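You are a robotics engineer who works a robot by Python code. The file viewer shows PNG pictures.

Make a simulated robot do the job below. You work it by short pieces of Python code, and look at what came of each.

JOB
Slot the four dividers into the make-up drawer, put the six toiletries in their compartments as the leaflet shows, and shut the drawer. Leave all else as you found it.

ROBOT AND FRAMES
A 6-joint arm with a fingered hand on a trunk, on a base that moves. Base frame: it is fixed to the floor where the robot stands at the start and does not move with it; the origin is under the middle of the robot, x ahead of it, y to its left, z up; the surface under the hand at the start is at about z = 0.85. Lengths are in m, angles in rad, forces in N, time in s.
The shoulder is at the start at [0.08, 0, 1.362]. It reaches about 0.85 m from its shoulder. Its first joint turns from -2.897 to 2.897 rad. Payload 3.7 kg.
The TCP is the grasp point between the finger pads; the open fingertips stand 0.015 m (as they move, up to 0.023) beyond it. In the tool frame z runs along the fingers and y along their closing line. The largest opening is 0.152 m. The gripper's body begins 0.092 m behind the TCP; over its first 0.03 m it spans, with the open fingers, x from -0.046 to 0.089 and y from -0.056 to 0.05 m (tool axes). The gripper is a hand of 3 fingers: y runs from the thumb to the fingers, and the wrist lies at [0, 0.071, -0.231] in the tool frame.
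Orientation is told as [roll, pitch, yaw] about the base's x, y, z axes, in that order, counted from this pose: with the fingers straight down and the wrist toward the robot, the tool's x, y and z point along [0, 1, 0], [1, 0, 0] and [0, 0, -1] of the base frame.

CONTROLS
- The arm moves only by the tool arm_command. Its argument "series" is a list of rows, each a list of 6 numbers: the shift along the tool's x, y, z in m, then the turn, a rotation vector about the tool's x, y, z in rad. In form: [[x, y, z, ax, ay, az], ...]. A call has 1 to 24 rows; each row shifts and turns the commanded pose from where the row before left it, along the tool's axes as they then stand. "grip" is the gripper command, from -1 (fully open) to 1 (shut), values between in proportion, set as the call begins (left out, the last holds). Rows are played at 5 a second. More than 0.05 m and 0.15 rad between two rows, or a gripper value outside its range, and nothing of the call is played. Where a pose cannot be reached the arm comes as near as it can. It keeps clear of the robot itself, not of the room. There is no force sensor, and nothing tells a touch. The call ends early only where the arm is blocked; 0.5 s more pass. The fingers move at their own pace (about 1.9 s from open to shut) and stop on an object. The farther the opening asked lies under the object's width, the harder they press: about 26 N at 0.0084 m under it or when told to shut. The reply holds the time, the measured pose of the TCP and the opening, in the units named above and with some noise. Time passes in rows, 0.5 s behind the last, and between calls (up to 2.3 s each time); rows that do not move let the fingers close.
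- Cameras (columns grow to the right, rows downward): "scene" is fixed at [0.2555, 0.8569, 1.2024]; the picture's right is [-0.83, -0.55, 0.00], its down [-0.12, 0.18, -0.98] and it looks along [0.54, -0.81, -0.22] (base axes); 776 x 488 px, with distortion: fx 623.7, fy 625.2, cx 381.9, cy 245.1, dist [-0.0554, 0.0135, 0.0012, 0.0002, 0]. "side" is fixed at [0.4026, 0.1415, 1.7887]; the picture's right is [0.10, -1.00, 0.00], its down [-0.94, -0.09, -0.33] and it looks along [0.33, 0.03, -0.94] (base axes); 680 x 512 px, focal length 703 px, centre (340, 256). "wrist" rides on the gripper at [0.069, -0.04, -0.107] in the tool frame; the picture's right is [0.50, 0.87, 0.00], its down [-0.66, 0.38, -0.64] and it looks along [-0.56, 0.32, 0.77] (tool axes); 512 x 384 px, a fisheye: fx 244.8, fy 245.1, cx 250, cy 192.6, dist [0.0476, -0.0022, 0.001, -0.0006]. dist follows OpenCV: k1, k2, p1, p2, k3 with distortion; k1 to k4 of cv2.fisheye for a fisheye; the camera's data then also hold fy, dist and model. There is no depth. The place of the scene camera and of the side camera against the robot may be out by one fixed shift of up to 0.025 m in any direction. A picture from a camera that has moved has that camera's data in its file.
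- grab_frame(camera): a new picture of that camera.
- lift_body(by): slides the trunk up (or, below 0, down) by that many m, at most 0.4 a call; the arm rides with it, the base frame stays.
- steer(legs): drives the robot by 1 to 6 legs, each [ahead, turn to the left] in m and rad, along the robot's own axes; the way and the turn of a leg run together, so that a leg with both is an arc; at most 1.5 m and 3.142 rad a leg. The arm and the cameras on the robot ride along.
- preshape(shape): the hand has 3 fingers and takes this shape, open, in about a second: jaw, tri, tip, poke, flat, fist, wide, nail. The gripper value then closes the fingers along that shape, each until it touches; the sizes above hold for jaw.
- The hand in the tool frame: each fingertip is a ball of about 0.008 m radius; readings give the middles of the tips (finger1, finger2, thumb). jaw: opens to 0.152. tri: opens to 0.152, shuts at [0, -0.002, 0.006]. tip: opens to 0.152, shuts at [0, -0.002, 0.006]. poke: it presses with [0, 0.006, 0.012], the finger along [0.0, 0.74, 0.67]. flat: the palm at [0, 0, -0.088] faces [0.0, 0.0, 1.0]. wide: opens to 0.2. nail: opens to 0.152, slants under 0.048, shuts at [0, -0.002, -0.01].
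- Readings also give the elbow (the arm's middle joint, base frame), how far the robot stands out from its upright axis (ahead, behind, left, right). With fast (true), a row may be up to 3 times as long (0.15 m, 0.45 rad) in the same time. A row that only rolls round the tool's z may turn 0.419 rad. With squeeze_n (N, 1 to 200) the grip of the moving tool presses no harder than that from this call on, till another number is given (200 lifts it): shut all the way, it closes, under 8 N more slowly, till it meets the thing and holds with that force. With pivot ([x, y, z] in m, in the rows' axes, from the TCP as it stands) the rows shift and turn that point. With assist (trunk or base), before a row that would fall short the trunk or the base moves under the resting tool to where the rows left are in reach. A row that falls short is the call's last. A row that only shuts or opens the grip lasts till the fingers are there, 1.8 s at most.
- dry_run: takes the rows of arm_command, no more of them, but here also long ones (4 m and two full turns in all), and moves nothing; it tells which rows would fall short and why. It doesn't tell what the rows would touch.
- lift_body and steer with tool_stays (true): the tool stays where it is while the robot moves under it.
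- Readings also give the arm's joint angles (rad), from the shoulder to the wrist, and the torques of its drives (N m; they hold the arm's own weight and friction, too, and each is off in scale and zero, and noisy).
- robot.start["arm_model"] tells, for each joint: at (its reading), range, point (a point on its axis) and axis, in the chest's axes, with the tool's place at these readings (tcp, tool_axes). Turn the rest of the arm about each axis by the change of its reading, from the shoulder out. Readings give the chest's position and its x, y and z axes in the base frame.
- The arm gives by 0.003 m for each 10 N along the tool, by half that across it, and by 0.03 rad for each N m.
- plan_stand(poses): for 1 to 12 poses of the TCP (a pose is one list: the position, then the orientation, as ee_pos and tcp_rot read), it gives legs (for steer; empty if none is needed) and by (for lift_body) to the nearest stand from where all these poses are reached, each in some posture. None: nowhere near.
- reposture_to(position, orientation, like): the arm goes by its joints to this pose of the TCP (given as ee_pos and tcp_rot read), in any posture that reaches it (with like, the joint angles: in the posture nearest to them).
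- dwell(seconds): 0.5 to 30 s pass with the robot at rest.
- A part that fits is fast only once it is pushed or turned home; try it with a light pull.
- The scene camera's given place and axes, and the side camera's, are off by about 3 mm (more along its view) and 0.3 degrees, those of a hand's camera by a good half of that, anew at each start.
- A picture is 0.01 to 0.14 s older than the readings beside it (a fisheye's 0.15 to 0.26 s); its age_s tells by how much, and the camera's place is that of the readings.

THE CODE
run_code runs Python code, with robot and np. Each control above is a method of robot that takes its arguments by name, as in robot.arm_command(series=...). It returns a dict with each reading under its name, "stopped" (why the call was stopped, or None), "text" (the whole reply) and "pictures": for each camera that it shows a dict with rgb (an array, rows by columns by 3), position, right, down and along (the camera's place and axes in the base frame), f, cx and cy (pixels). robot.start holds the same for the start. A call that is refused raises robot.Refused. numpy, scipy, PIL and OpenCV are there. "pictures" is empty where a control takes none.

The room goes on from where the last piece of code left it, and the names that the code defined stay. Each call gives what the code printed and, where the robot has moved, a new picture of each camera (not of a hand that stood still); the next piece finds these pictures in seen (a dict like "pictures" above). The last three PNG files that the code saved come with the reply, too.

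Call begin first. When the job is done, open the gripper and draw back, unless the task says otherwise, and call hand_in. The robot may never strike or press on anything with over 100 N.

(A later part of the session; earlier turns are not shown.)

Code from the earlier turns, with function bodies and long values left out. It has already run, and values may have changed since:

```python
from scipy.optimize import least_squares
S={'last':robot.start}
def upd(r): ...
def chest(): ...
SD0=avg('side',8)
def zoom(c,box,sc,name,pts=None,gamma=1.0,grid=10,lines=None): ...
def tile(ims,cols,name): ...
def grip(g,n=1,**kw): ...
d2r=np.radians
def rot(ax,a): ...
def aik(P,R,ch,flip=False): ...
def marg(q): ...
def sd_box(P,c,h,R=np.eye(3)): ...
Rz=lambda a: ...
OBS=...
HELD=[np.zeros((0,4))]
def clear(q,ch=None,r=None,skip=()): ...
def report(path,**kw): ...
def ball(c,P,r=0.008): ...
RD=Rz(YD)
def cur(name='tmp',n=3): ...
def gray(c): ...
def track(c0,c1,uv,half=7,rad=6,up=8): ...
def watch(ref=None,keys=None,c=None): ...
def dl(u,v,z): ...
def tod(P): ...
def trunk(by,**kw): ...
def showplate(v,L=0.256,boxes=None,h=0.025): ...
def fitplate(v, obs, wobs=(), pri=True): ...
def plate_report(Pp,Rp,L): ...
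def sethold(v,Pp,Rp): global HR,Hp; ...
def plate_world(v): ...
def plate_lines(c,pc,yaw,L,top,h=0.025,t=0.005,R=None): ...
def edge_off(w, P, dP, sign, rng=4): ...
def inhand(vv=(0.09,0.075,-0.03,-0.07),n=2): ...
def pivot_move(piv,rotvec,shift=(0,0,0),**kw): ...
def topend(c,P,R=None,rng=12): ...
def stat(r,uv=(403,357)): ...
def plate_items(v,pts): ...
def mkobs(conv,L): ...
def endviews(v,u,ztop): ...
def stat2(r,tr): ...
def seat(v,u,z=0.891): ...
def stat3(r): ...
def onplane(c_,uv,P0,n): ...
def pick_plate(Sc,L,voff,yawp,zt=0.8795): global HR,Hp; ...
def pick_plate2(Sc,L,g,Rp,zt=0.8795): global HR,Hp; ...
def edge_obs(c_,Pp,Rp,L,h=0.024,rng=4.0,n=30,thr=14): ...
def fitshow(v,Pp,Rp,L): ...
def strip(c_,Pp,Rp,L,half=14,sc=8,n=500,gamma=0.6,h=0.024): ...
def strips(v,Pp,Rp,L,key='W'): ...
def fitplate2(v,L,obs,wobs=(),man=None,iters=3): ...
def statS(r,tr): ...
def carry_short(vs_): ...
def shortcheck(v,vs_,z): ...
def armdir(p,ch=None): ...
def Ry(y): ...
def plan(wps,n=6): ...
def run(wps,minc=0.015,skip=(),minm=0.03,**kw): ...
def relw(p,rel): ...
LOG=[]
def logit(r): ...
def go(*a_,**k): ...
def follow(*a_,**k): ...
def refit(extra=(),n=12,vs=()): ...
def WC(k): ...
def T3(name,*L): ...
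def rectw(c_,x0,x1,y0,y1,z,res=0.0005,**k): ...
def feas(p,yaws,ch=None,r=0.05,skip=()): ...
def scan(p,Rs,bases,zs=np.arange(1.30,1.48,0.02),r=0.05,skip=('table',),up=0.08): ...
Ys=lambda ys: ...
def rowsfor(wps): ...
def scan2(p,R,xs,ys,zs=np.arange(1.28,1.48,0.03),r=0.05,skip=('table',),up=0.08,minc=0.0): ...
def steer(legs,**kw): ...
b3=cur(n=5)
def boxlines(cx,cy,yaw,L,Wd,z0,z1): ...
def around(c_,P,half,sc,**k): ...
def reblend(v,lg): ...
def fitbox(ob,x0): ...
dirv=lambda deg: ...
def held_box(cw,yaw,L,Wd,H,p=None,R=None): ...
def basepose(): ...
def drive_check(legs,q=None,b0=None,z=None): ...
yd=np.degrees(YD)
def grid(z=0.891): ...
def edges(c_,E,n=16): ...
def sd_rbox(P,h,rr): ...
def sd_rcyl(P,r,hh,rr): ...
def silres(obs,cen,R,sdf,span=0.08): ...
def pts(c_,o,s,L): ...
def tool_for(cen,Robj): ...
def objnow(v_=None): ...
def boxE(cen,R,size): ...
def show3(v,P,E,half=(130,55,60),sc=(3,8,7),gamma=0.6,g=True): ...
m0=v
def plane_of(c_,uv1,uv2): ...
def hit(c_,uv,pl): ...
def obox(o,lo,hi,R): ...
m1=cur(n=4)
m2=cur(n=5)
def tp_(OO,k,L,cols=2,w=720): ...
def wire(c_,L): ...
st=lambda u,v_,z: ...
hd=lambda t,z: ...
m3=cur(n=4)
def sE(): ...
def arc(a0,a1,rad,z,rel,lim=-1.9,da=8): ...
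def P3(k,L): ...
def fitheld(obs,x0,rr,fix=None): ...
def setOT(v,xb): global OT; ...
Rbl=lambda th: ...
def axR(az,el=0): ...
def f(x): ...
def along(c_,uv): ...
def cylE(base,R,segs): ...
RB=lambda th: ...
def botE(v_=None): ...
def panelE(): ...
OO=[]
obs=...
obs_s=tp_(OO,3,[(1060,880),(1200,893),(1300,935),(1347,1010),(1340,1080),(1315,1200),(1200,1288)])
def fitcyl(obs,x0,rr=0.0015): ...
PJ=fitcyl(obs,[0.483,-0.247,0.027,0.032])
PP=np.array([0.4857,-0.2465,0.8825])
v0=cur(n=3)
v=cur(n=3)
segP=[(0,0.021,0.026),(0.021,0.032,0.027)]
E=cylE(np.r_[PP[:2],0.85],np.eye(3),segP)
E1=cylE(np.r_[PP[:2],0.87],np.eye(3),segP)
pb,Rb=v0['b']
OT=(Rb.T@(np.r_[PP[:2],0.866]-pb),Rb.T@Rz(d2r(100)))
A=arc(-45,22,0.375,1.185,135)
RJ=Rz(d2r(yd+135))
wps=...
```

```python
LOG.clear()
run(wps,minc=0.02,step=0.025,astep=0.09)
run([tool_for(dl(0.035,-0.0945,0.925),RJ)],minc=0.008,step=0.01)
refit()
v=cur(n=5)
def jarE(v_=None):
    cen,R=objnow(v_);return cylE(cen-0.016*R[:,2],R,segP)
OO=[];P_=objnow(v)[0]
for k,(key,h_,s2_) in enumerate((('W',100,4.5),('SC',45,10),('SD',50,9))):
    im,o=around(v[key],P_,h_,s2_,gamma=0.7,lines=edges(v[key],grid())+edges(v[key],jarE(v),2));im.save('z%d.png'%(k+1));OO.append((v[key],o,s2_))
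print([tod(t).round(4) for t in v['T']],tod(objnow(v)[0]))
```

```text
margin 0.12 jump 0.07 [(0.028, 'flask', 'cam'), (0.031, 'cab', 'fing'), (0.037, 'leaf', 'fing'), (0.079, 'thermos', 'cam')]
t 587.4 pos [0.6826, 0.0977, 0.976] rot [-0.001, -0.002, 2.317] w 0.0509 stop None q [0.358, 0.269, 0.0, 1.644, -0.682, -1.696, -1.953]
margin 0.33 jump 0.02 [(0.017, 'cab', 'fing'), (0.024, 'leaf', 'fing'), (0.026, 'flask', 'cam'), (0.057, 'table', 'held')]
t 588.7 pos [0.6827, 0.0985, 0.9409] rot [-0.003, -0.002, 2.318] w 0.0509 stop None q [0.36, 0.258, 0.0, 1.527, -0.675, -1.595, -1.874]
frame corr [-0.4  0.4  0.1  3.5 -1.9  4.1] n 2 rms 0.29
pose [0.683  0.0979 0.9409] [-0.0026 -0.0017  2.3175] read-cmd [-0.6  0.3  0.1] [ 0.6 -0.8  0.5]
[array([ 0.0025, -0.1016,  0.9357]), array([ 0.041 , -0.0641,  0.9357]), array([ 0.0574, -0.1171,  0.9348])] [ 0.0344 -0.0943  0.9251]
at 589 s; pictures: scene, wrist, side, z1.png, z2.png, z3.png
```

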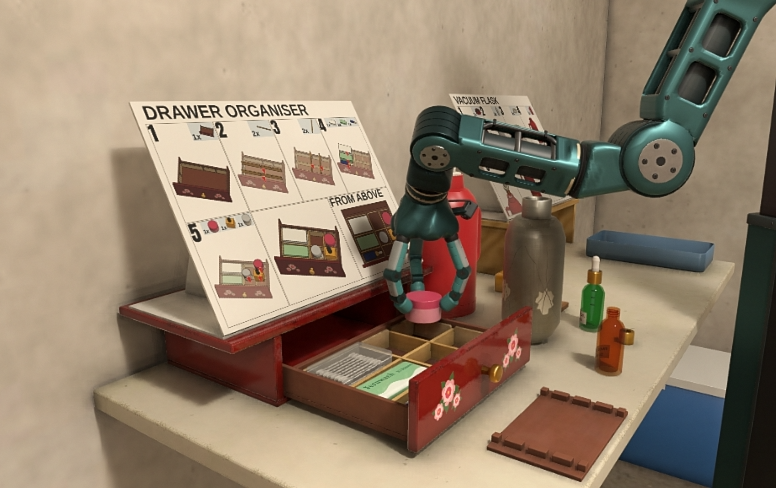

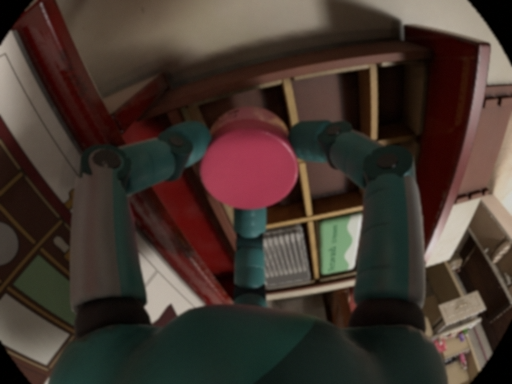

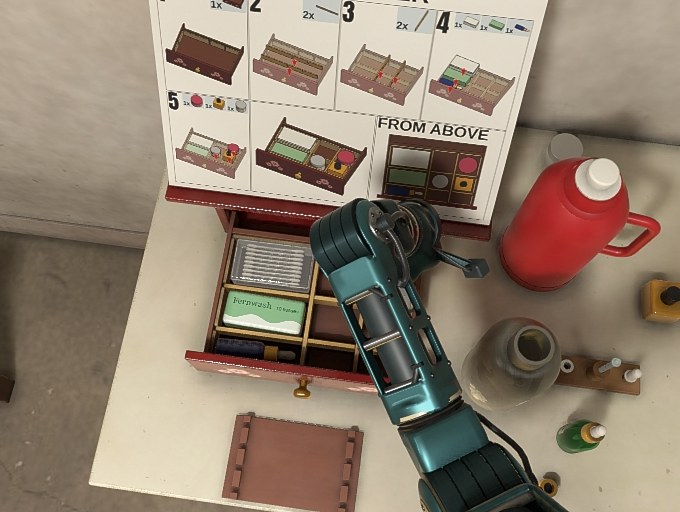

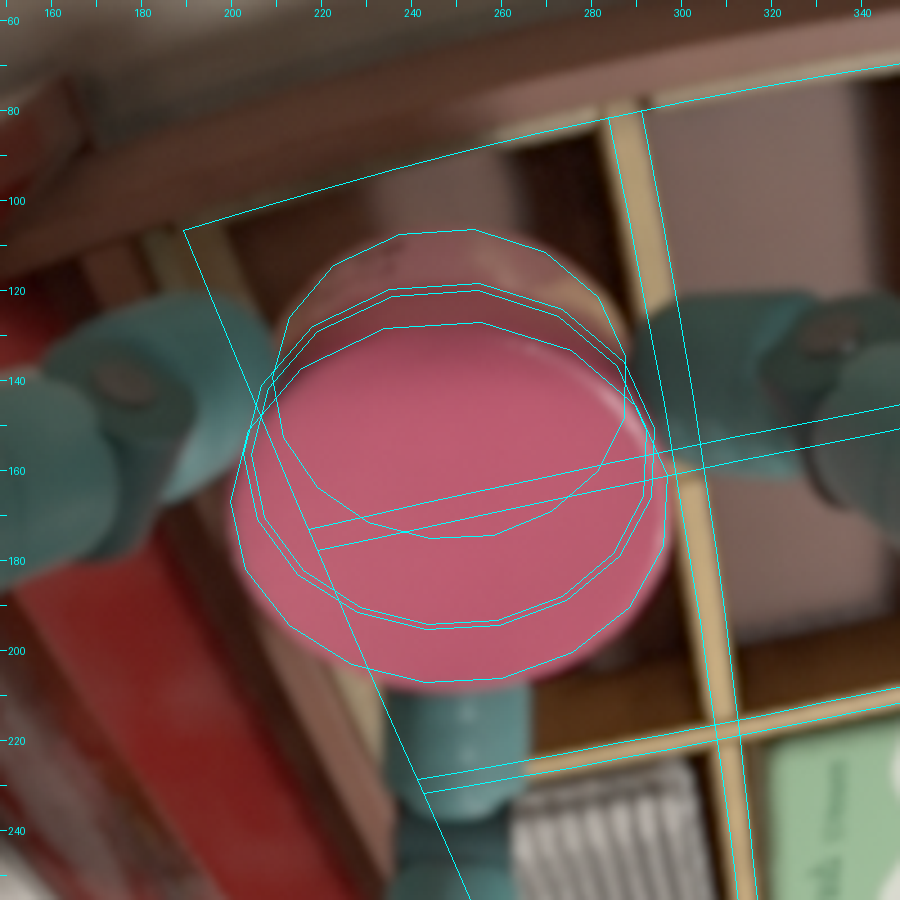

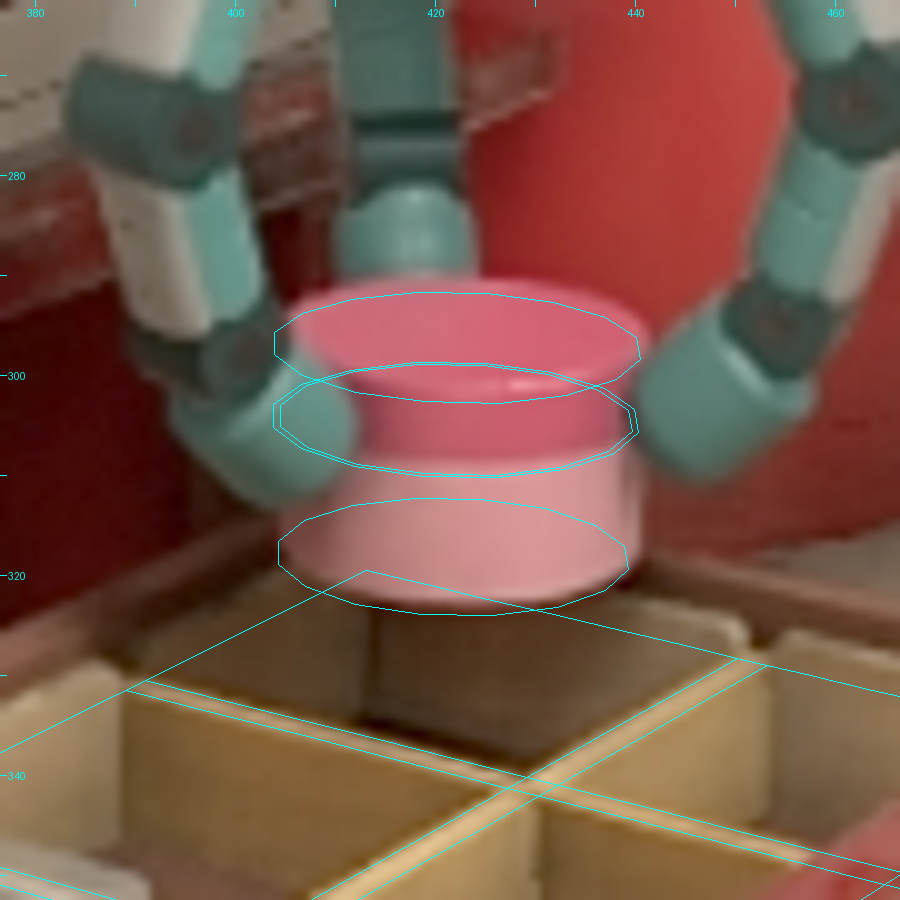

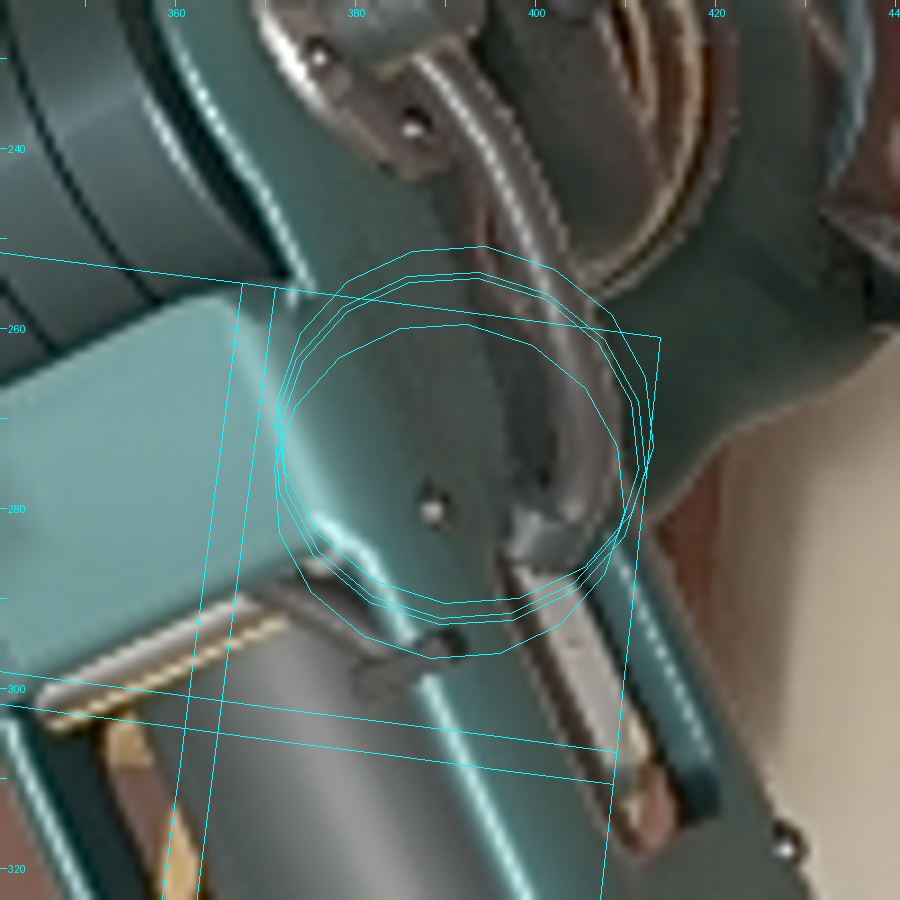

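```python
run([tool_for(dl(0.0355,-0.0943,0.910),RJ),tool_for(dl(0.0355,-0.0943,0.894),RJ)],minc=0.006,skip=('table',),step=0.005)
v=cur(n=4)
show3(v,objnow(v)[0],[],half=(110,45,50),sc=(4,10,5),g=False)
print([tod(t).round(4) for t in v['T']],tod(objnow(v)[0]))
```

```text
margin 0.42 jump 0.01 [(0.01, 'cab', 'fing'), (0.016, 'leaf', 'fing'), (0.026, 'flask', 'cam'), (0.071, 'front', 'fing')]
t 591.3 pos [0.6843, 0.097, 0.9083] rot [0.007, -0.003, 2.309] w 0.0511 stop None q [0.361, 0.265, 0.0, 1.396, -0.679, -1.51, -1.798]
pose [0.6841 0.0976 0.9092] [ 0.0039 -0.0023  2.3108] read-cmd [ 0.4 -0.8 -1.3] [-1.9  5.4 -5.4]
[array([ 0.0036, -0.1018,  0.9041]), array([ 0.0423, -0.0645,  0.9038]), array([ 0.0579, -0.1183,  0.9043])] [ 0.0355 -0.0947  0.8933]
at 592 s; pictures: scene, wrist, side, z1.png, z2.png, z3.png
```

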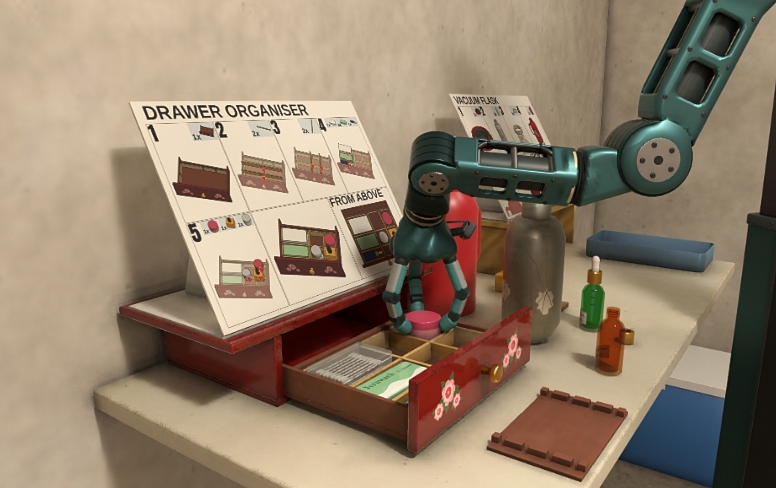

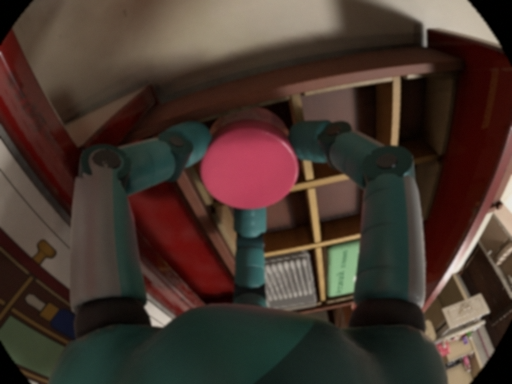

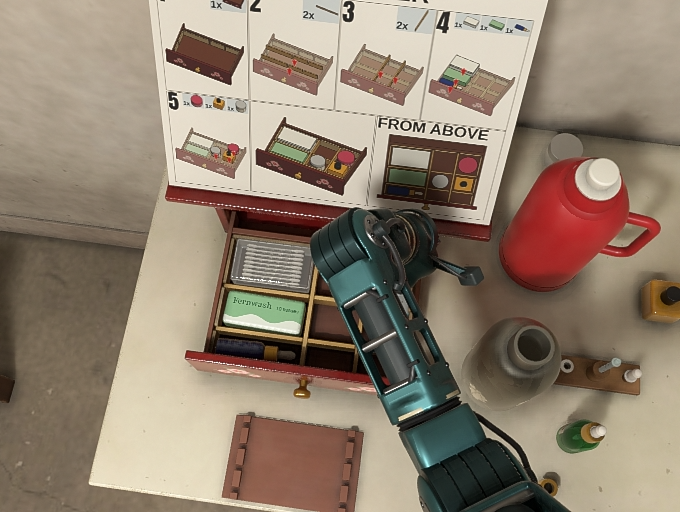

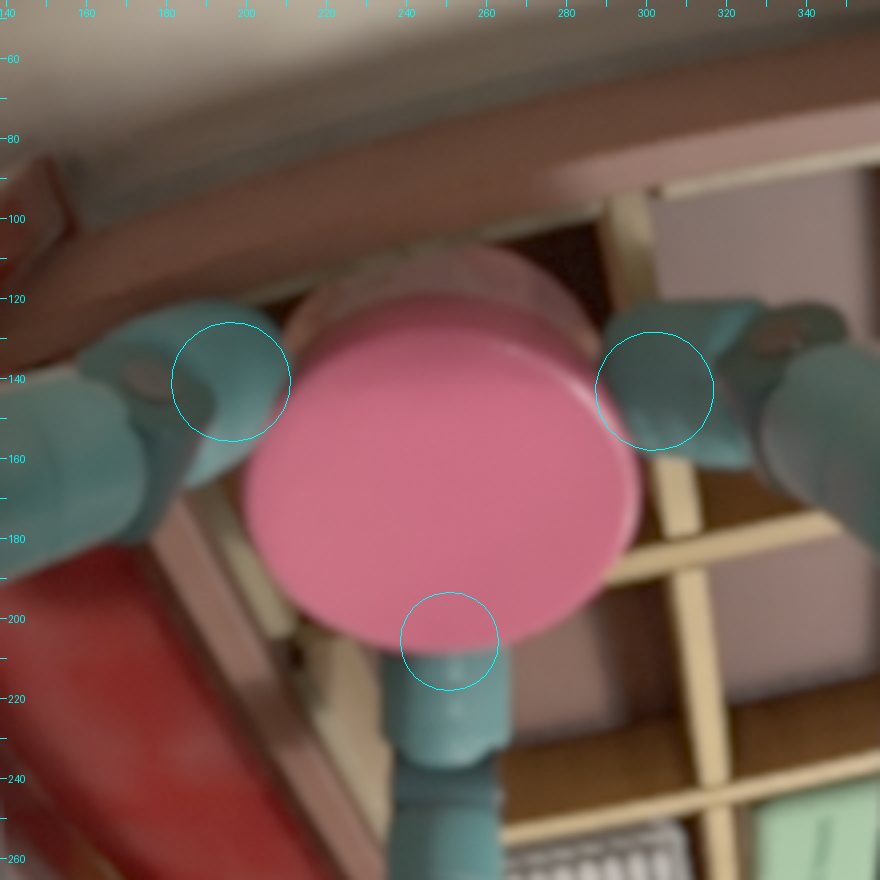

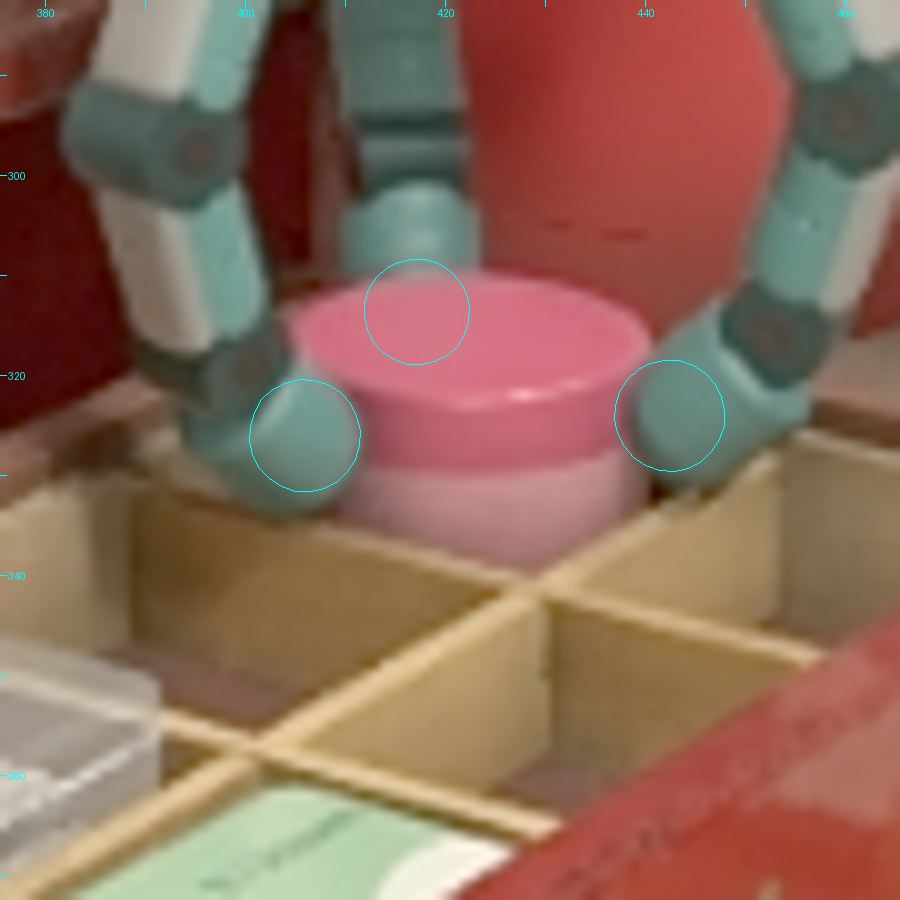

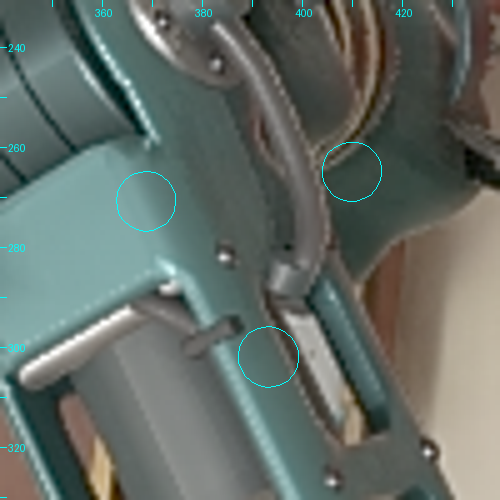

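```python
grip(0.27);grip(0.2)
HELD[0]=[]
run([(S['cp']+RD@[-0.001,0,0.03],S['cR']),(S['cp']+RD@[-0.006,0.004,0.09],S['cR'])],minc=0.004,step=0.012)
v=cur(n=3)
show3(v,dl(0.036,-0.0945,0.89),[],half=(110,45,50),sc=(4,10,5),g=False)
```

```text
w 0.0548 [[0.0302, 0.0173, 0.0055], [-0.0295, 0.017, 0.0053], [0.0007, -0.0351, 0.006]] None
w 0.0605 [[0.0324, 0.0196, 0.0058], [-0.0324, 0.0191, 0.0058], [-0.0004, -0.037, 0.0065]] None
margin 0.23 jump 0.04 [(0.009, 'cab', 'fing'), (0.015, 'leaf', 'fing'), (0.026, 'flask', 'cam'), (0.05, 'table', 'fing')]
t 595.6 pos [0.6778, 0.101, 0.9989] rot [0.007, -0.003, 2.308] w 0.0598 stop None q [0.342, 0.291, 0.0, 1.703, -0.698, -1.778, -1.995]
pose [0.678  0.1019 0.9992] [ 0.0039 -0.0017  2.3109] read-cmd [-0.3 -1.2 -0.7] [-1.9  5.4 -5.4]
at 596 s; pictures: scene, wrist, side, z1.png, z2.png, z3.png
```

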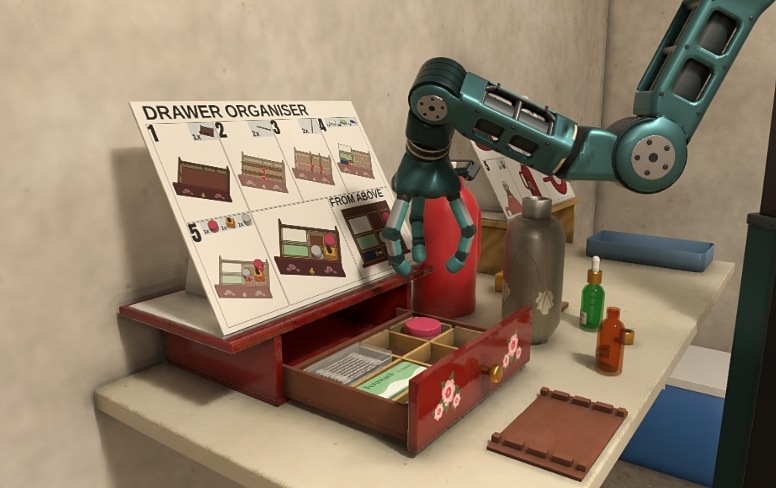

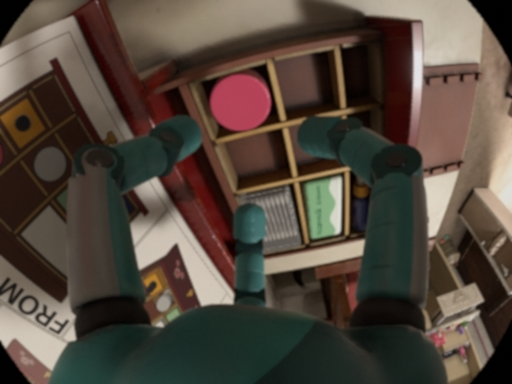

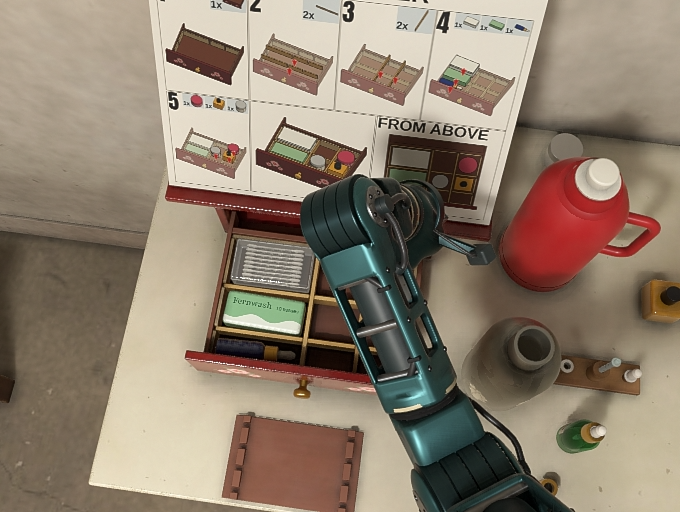

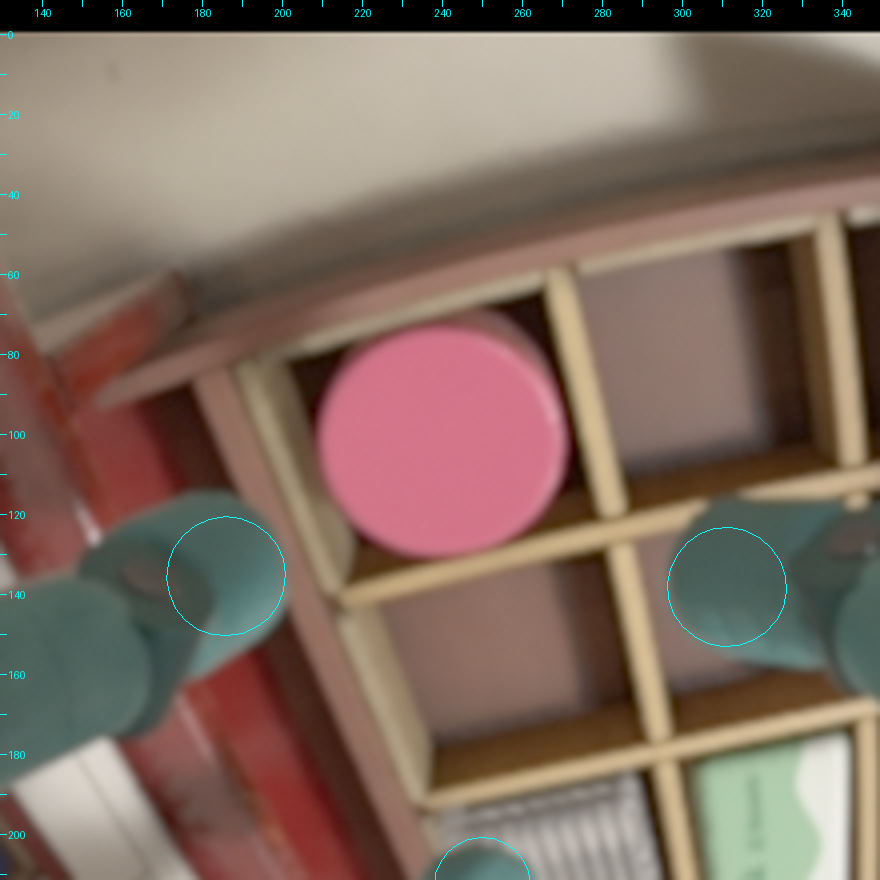

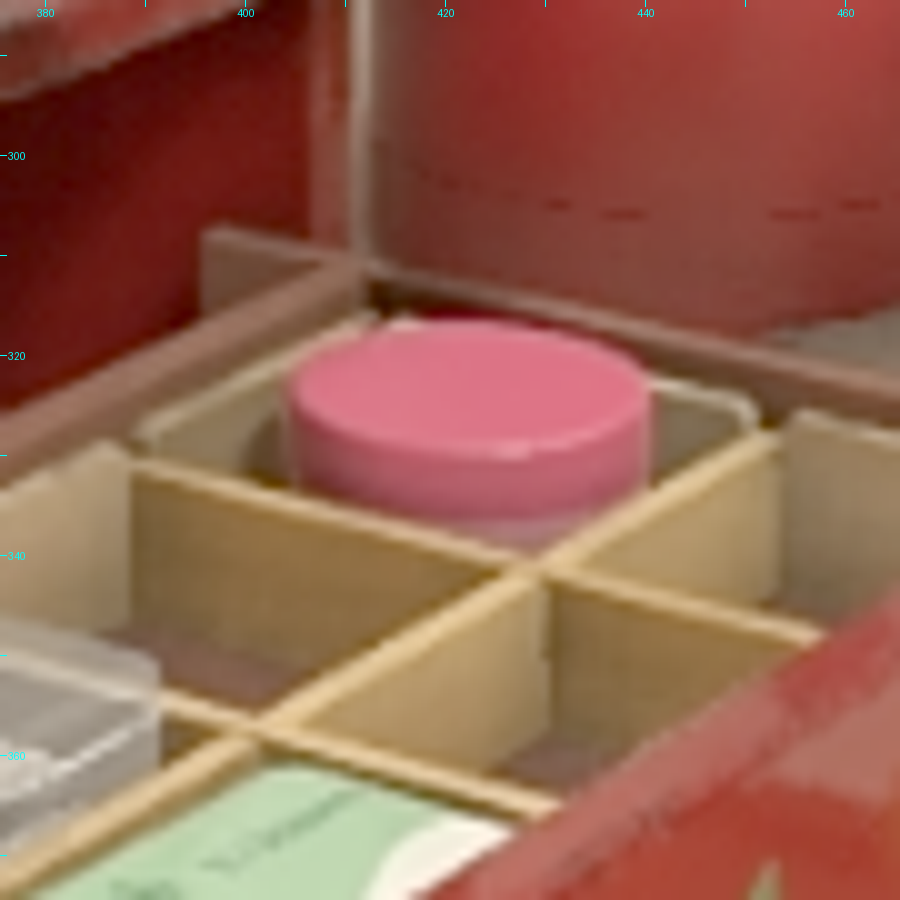

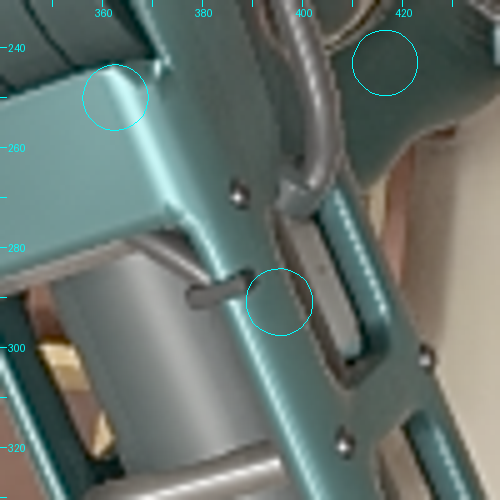

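```python
P_=[0.699,-0.278,0.875];OO=[];ims=[]
for c_,h_,s2_ in ((m1['W'],30,12),(m2['W'],36,10),(b3['W'],45,8),(m0['SD'],30,12)):
    im,o=around(c_,P_,h_,s2_,gamma=0.7);ims.append(im);OO.append((c_,o,s2_))
tile(ims,2,'z1.png')
im,o=around(m3['W'],P_,60,8,gamma=0.7);im.save('z2.png');OO.append((m3['W'],o,8))
zoom(SD0,(430,130,500,220),10,'z3.png',gamma=1.0) if isinstance(SD0,dict) else None
```

```text
at 596 s; pictures: z1.png, z2.png, z3.png
```

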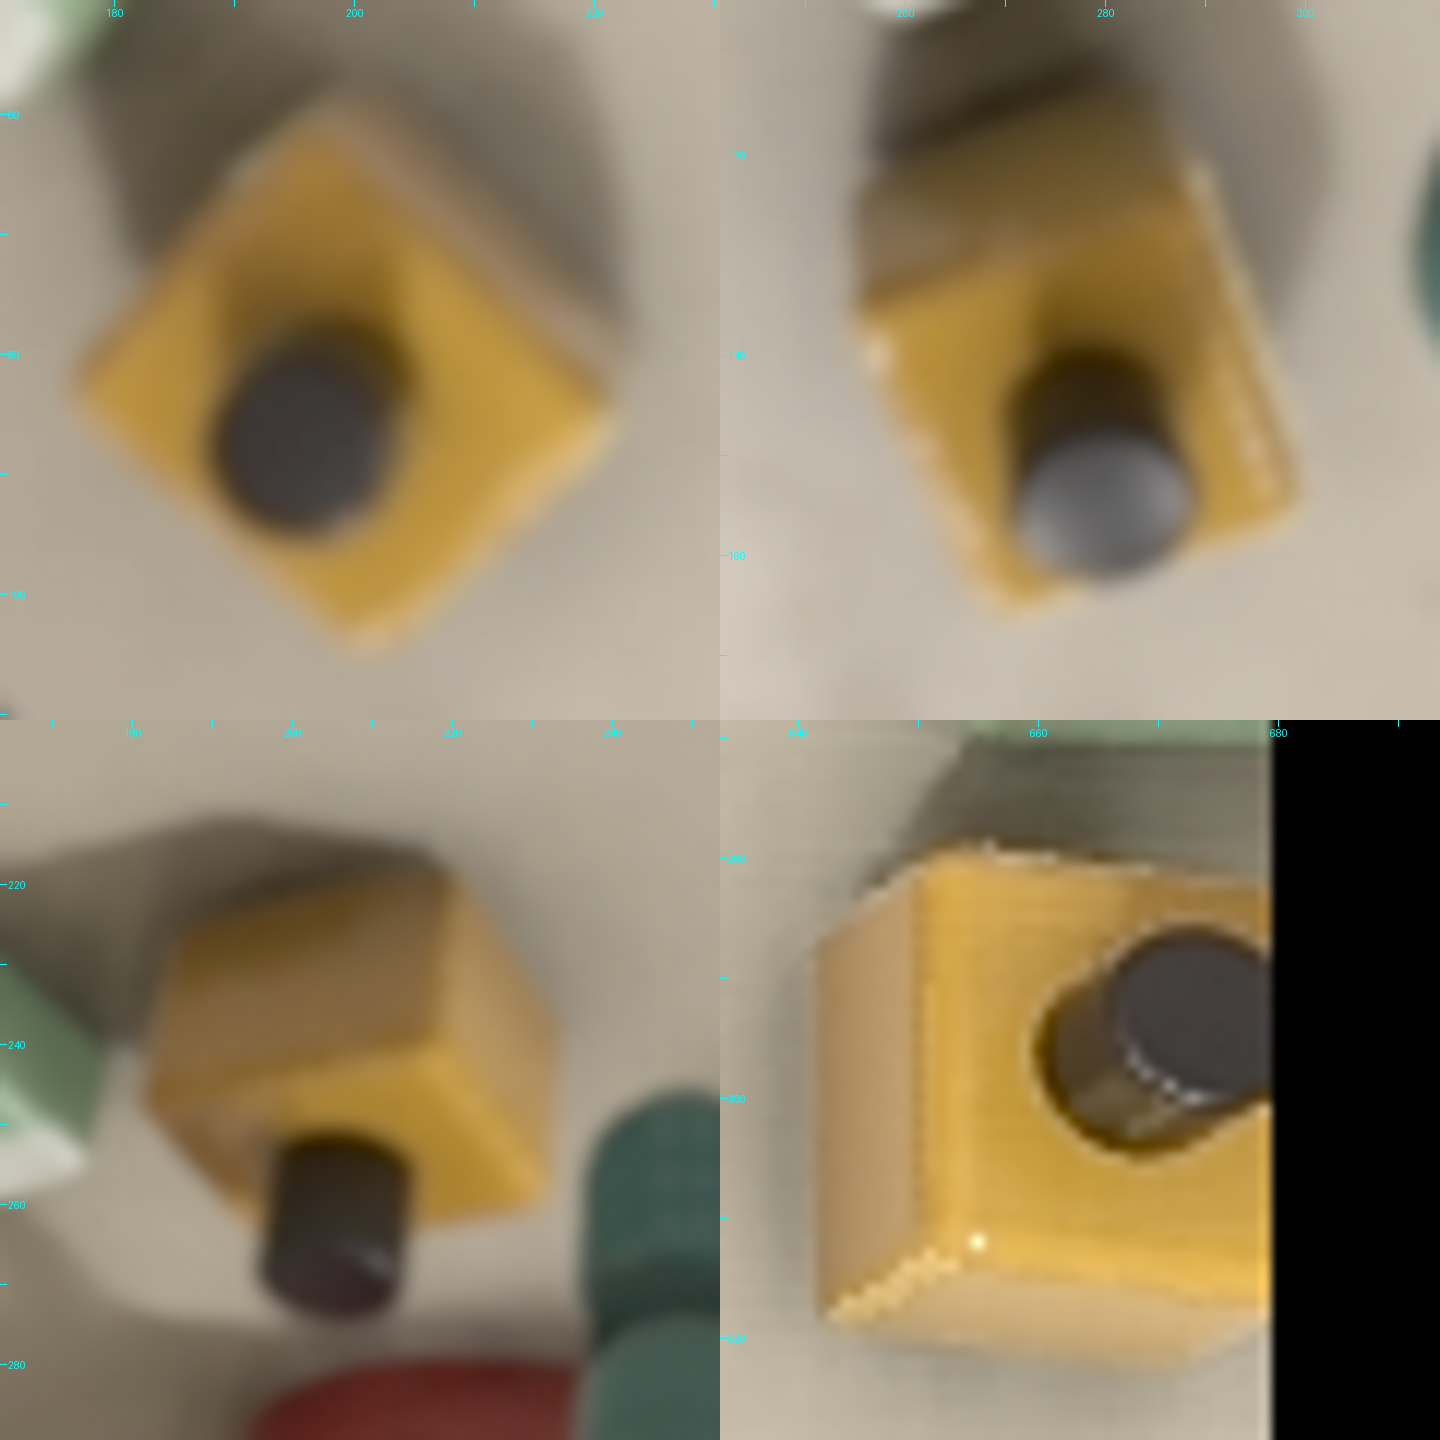

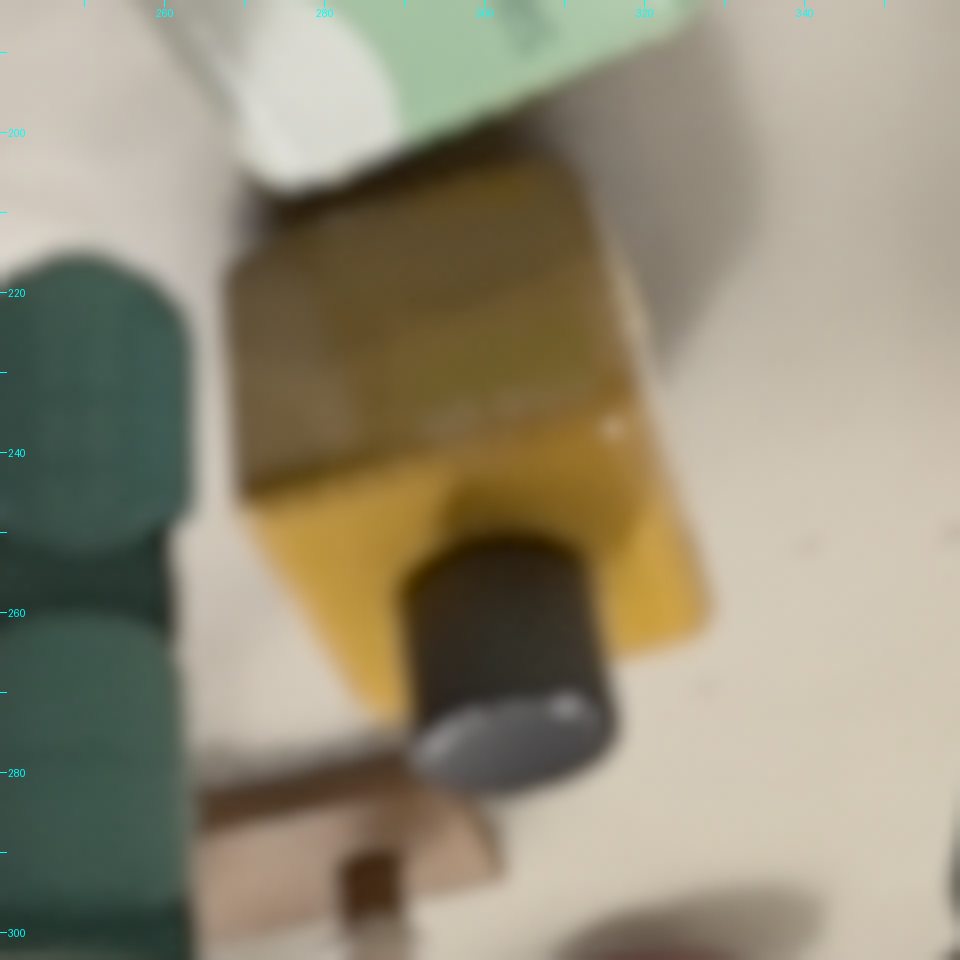

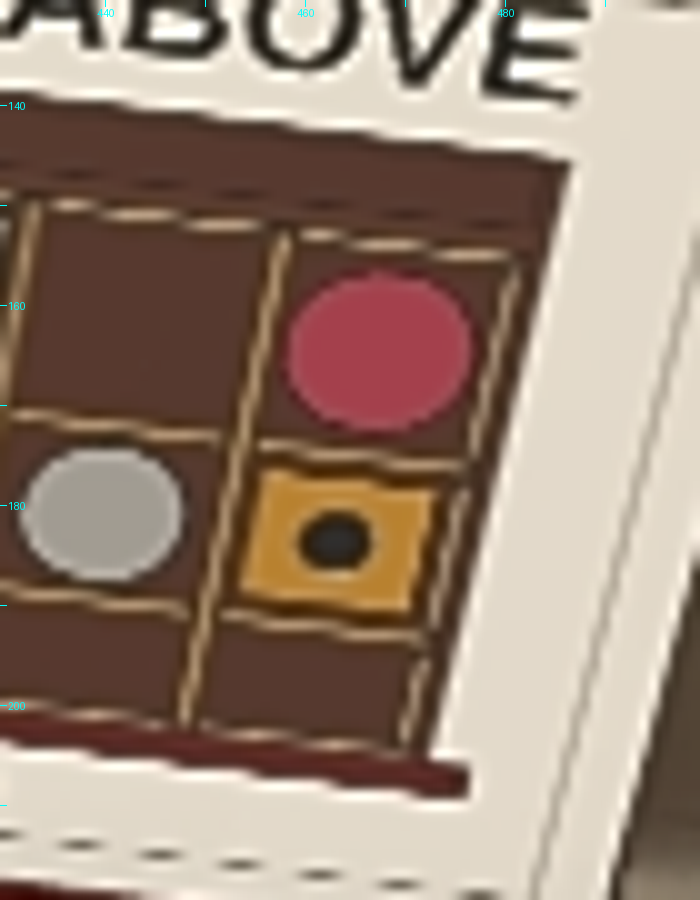

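```python
ob_b=tp_(OO,0,[(95,345),(200,225),(290,128),(100,425),(200,515),(330,635),(420,625),(520,525),(600,445),(600,290),(420,125)])\
+tp_(OO,1,[(853,220),(853,310),(900,440),(975,590),(1050,615),(1250,540),(1300,470),(1250,300),(1180,135),(900,165),(1060,100)])\
+tp_(OO,2,[(175,950),(145,1080),(180,1165),(240,1230),(450,1232),(530,1215),(558,1100),(530,975),(470,885),(230,910),(400,865)])\
+tp_(OO,3,[(812,980),(818,1280),(900,1340),(1130,1370),(1230,1345),(870,905),(1000,850),(1230,882)])\
+P3(4,[(222,300),(238,490),(290,595),(365,712),(640,655),(700,635),(705,570),(650,410),(590,205),(300,225),(490,160)])
ob_c=tp_(OO,0,[(205,440),(240,520),(305,548),(380,505),(415,400),(350,325),(250,355)])+tp_(OO,1,[(1008,410),(1012,500),(1045,565),(1110,587),(1175,555),(1197,495),(1168,400),(1090,345)])\
+tp_(OO,2,[(275,1170),(258,1265),(330,1322),(402,1280),(412,1180),(340,1133)])+tp_(OO,3,[(1035,1050),(1070,1125),(1145,1157),(1230,1120),(1195,925),(1110,965)])\
+P3(4,[(402,600),(412,750),(500,797),(618,730),(590,570),(505,535)])
def f(x):
    R=Rz(x[2])
    return np.r_[silres(ob_b,np.array([x[0],x[1],0.85+x[5]/2]),R,lambda P:sd_rbox(P,x[3:6]/2,0.003)),silres(ob_c,np.array([x[0],x[1],0.85+x[5]+x[7]/2]),R,lambda P:sd_rcyl(P,x[6],x[7]/2,0.0015))]/0.0005
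s_=least_squares(f,[0.699,-0.278,0,0.052,0.044,0.035,0.01,0.02],x_scale=[.001,.001,.01]+[.001]*5,loss='soft_l1');PF=s_.x
print(PF.round(4),np.degrees(PF[2]),(s_.fun*0.5).round(1))
OBS['perf']=lambda P:sd_box(P,[PF[0],PF[1],0.85+PF[5]/2],PF[3:6]/2,Rz(PF[2]))
OBS['thandle']=obox([0.738,-0.18,0],[-0.009,-0.027,0.9],[0.009,0.03,1.045],Rz(-0.28))
def perfE(cen,R): return boxE(cen,R,PF[3:6])+cylE(cen+R[:,2]*PF[5]/2,R,[(0,PF[7],PF[6])])
E=perfE(np.array([PF[0],PF[1],0.85+PF[5]/2]),Rz(PF[2]))
tile([around(c_,P_,h_,s2_,gamma=0.7,lines=edges(c_,E,4))[0] for c_,h_,s2_ in ((m3['W'],60,6),(m2['W'],36,10),(b3['W'],45,8),(m0['SD'],30,12))],2,'z1.png')
```

```text
[ 0.6994 -0.2772 -0.0337  0.0486  0.0418  0.0396  0.0104  0.0199] -1.9331424083859714 [ 0.4  0.5  0.4  0.7  0.9  1.5  0.   0.  -0.1 -0.5 -0.8 -0.5 -0.1  1.   0.4  1.   0.2  0.5  1.5  0.3 -0.9 -0.3  0.6  0.6  0.7  0.9  0.2  0.1 -0.8
 -1.9 -1.9 -0.4 -0.5 -0.  -0.2  1.7  1.9  2.2 -1.7 -1.7 -2.2 -0.3 -0.6 -0.4 -0.2 -1.2 -1.3  0.2 -1.5 -0.1 -0.4  0.1  0.6  0.4  0.4 -0.9 -1.7 -1.
  0.7 -0.5 -0.3 -0.3  0.4  0.3  0.  -0.6  0.4  0.3  0.5  0.  -1.5 -1.4 -0.2  1.3  2.3  2.5  1.4 -1.6 -1.5 -0.3  0.1 -0.7 -0.4  0.3  0.7]
at 596 s; pictures: z1.png
```

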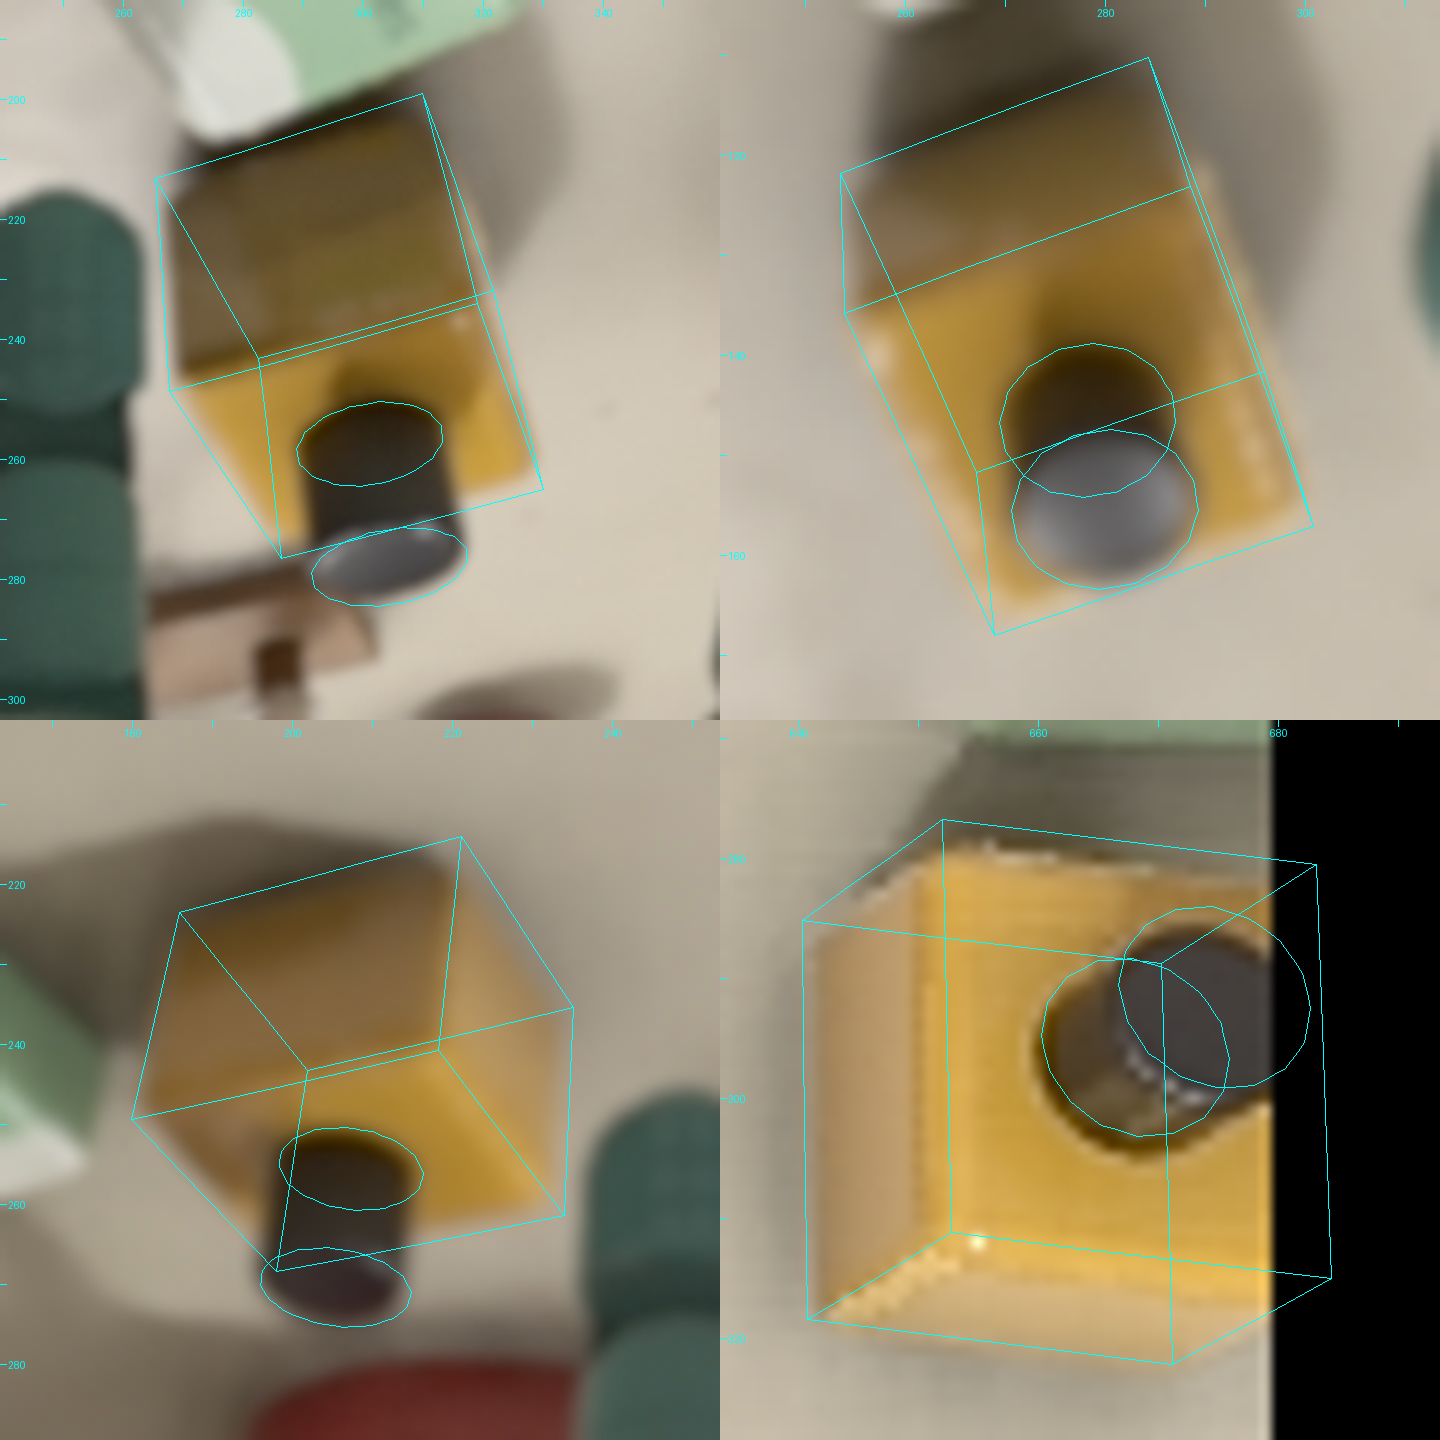

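```python
PFp=np.array([PF[0],PF[1],0.9065])
for y in range(80,120,5):
    q=aik(PFp,Ry(y),chest());q2=aik(dl(-0.0293,-0.0945,0.9235),Ry(y+89.5),chest())
    print(y,round(marg(q),2),clear(q,r=0.026,skip=('table','perf'))[:3],'|',round(marg(q2),2),clear(q2,r=0.026,skip=('table',))[:2])
```

```text
80 0.35 [(0.017, 'thandle', 'palm'), (0.02, 'thermos', 'wr'), (0.038, 'board', 'fing')] | 0.63 [(0.024, 'flask', 'cam'), (0.033, 'front', 'fing')]
85 0.37 [(0.018, 'thandle', 'palm'), (0.021, 'thermos', 'wr'), (0.036, 'board', 'fing')] | 0.53 [(0.032, 'flask', 'cam'), (0.036, 'front', 'fing')]
90 0.39 [(0.019, 'thandle', 'palm'), (0.023, 'thermos', 'wr'), (0.033, 'board', 'fing')] | 0.43 [(0.037, 'front', 'fing'), (0.04, 'flask', 'cam')]
95 0.4 [(0.021, 'thandle', 'palm'), (0.026, 'thermos', 'wr'), (0.032, 'board', 'fing')] | 0.33 [(0.034, 'front', 'fing'), (0.043, 'flask', 'fing')]
100 0.42 [(0.021, 'thandle', 'wr'), (0.029, 'thermos', 'wr'), (0.03, 'stand', 'fing')] | 0.21 [(0.03, 'front', 'fing'), (0.042, 'flask', 'fing')]
105 0.43 [(0.019, 'thandle', 'fing'), (0.027, 'stand', 'fing'), (0.031, 'board', 'fing')] | 0.1 [(0.028, 'front', 'fing'), (0.042, 'flask', 'fing')]
110 0.44 [(0.015, 'thandle', 'fing'), (0.026, 'stand', 'fing'), (0.032, 'board', 'fing')] | -0.02 [(0.025, 'front', 'fing'), (0.043, 'flask', 'fing')]
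115 0.45 [(0.013, 'thandle', 'fing'), (0.025, 'stand', 'fing'), (0.034, 'board', 'fing')] | -0.14 [(0.023, 'front', 'fing'), (0.044, 'flask', 'fing')]
at 596 s; pictures: none, as the robot has not moved
```

```python
A=arc(22,-35,0.375,1.185,135)
run([(dl(0.02,-0.085,1.10),rot(np.cross(dirv(22),[0,0,1.]),d2r(12))@Ry(145))]+[(x[0],x[1]) for x in A],minc=0.025)
grip(0.45)
LOG.clear()
run([([0.64,-0.30,1.08],97),([0.675,-0.295,0.99],95)],minc=0.025)
run([(PFp+[-0.002,-0.003,0.03],95)],minc=0.015,step=0.015)
refit()
v=cur(n=4)
around(v['W'],P_,90,5,gamma=0.7,lines=edges(v['W'],E,4)+[ball(v['W'],t) for t in v['T']])[0].save('z1.png')
```

```text
margin 0.07 jump 0.08 [(0.047, 'flask', 'cam'), (0.057, 'cab', 'fing'), (0.06, 'leaf', 'fing'), (0.065, 'thermos', 'fing')]
t 601.0 pos [0.608, -0.262, 1.1855] rot [-0.251, 0.25, 1.712] w 0.0599 stop None q [1.302, 0.279, 0.0, 2.503, -0.661, -1.894, -2.583]
w 0.0409 [[0.0253, 0.0138, 0.0065], [-0.024, 0.0143, 0.0063], [-0.0006, -0.0287, 0.0059]] None
margin 0.13 jump 0.11 [(0.046, 'thandle', 'fing'), (0.057, 'stand', 'fing'), (0.058, 'flask', 'fore'), (0.065, 'board', 'fing')]
t 604.0 pos [0.6729, -0.2964, 0.9901] rot [0.007, 0.0, 1.654] w 0.0424 stop None q [1.344, 0.349, 0.0, 1.576, -0.59, -1.529, -2.21]
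margin 0.47 jump 0.05 [(0.024, 'thandle', 'palm'), (0.031, 'stand', 'fing'), (0.032, 'perf', 'fing'), (0.042, 'board', 'fing')]
t 605.4 pos [0.6955, -0.2812, 0.9359] rot [0.003, 0.003, 1.652] w 0.0424 stop None q [1.288, 0.377, 0.0, 1.332, -0.623, -1.379, -2.039]
frame corr [-2.1 -1.3 -0.3 -1.8  4.8 -5. ] n 2 rms 0.41
pose [ 0.6954 -0.2813  0.9358] [0.004  0.0021 1.6525] read-cmd [ 0.2  0.4 -0.8] [-1.4 -2.1 -1. ]
at 606 s; pictures: scene, wrist, side, z1.png
```

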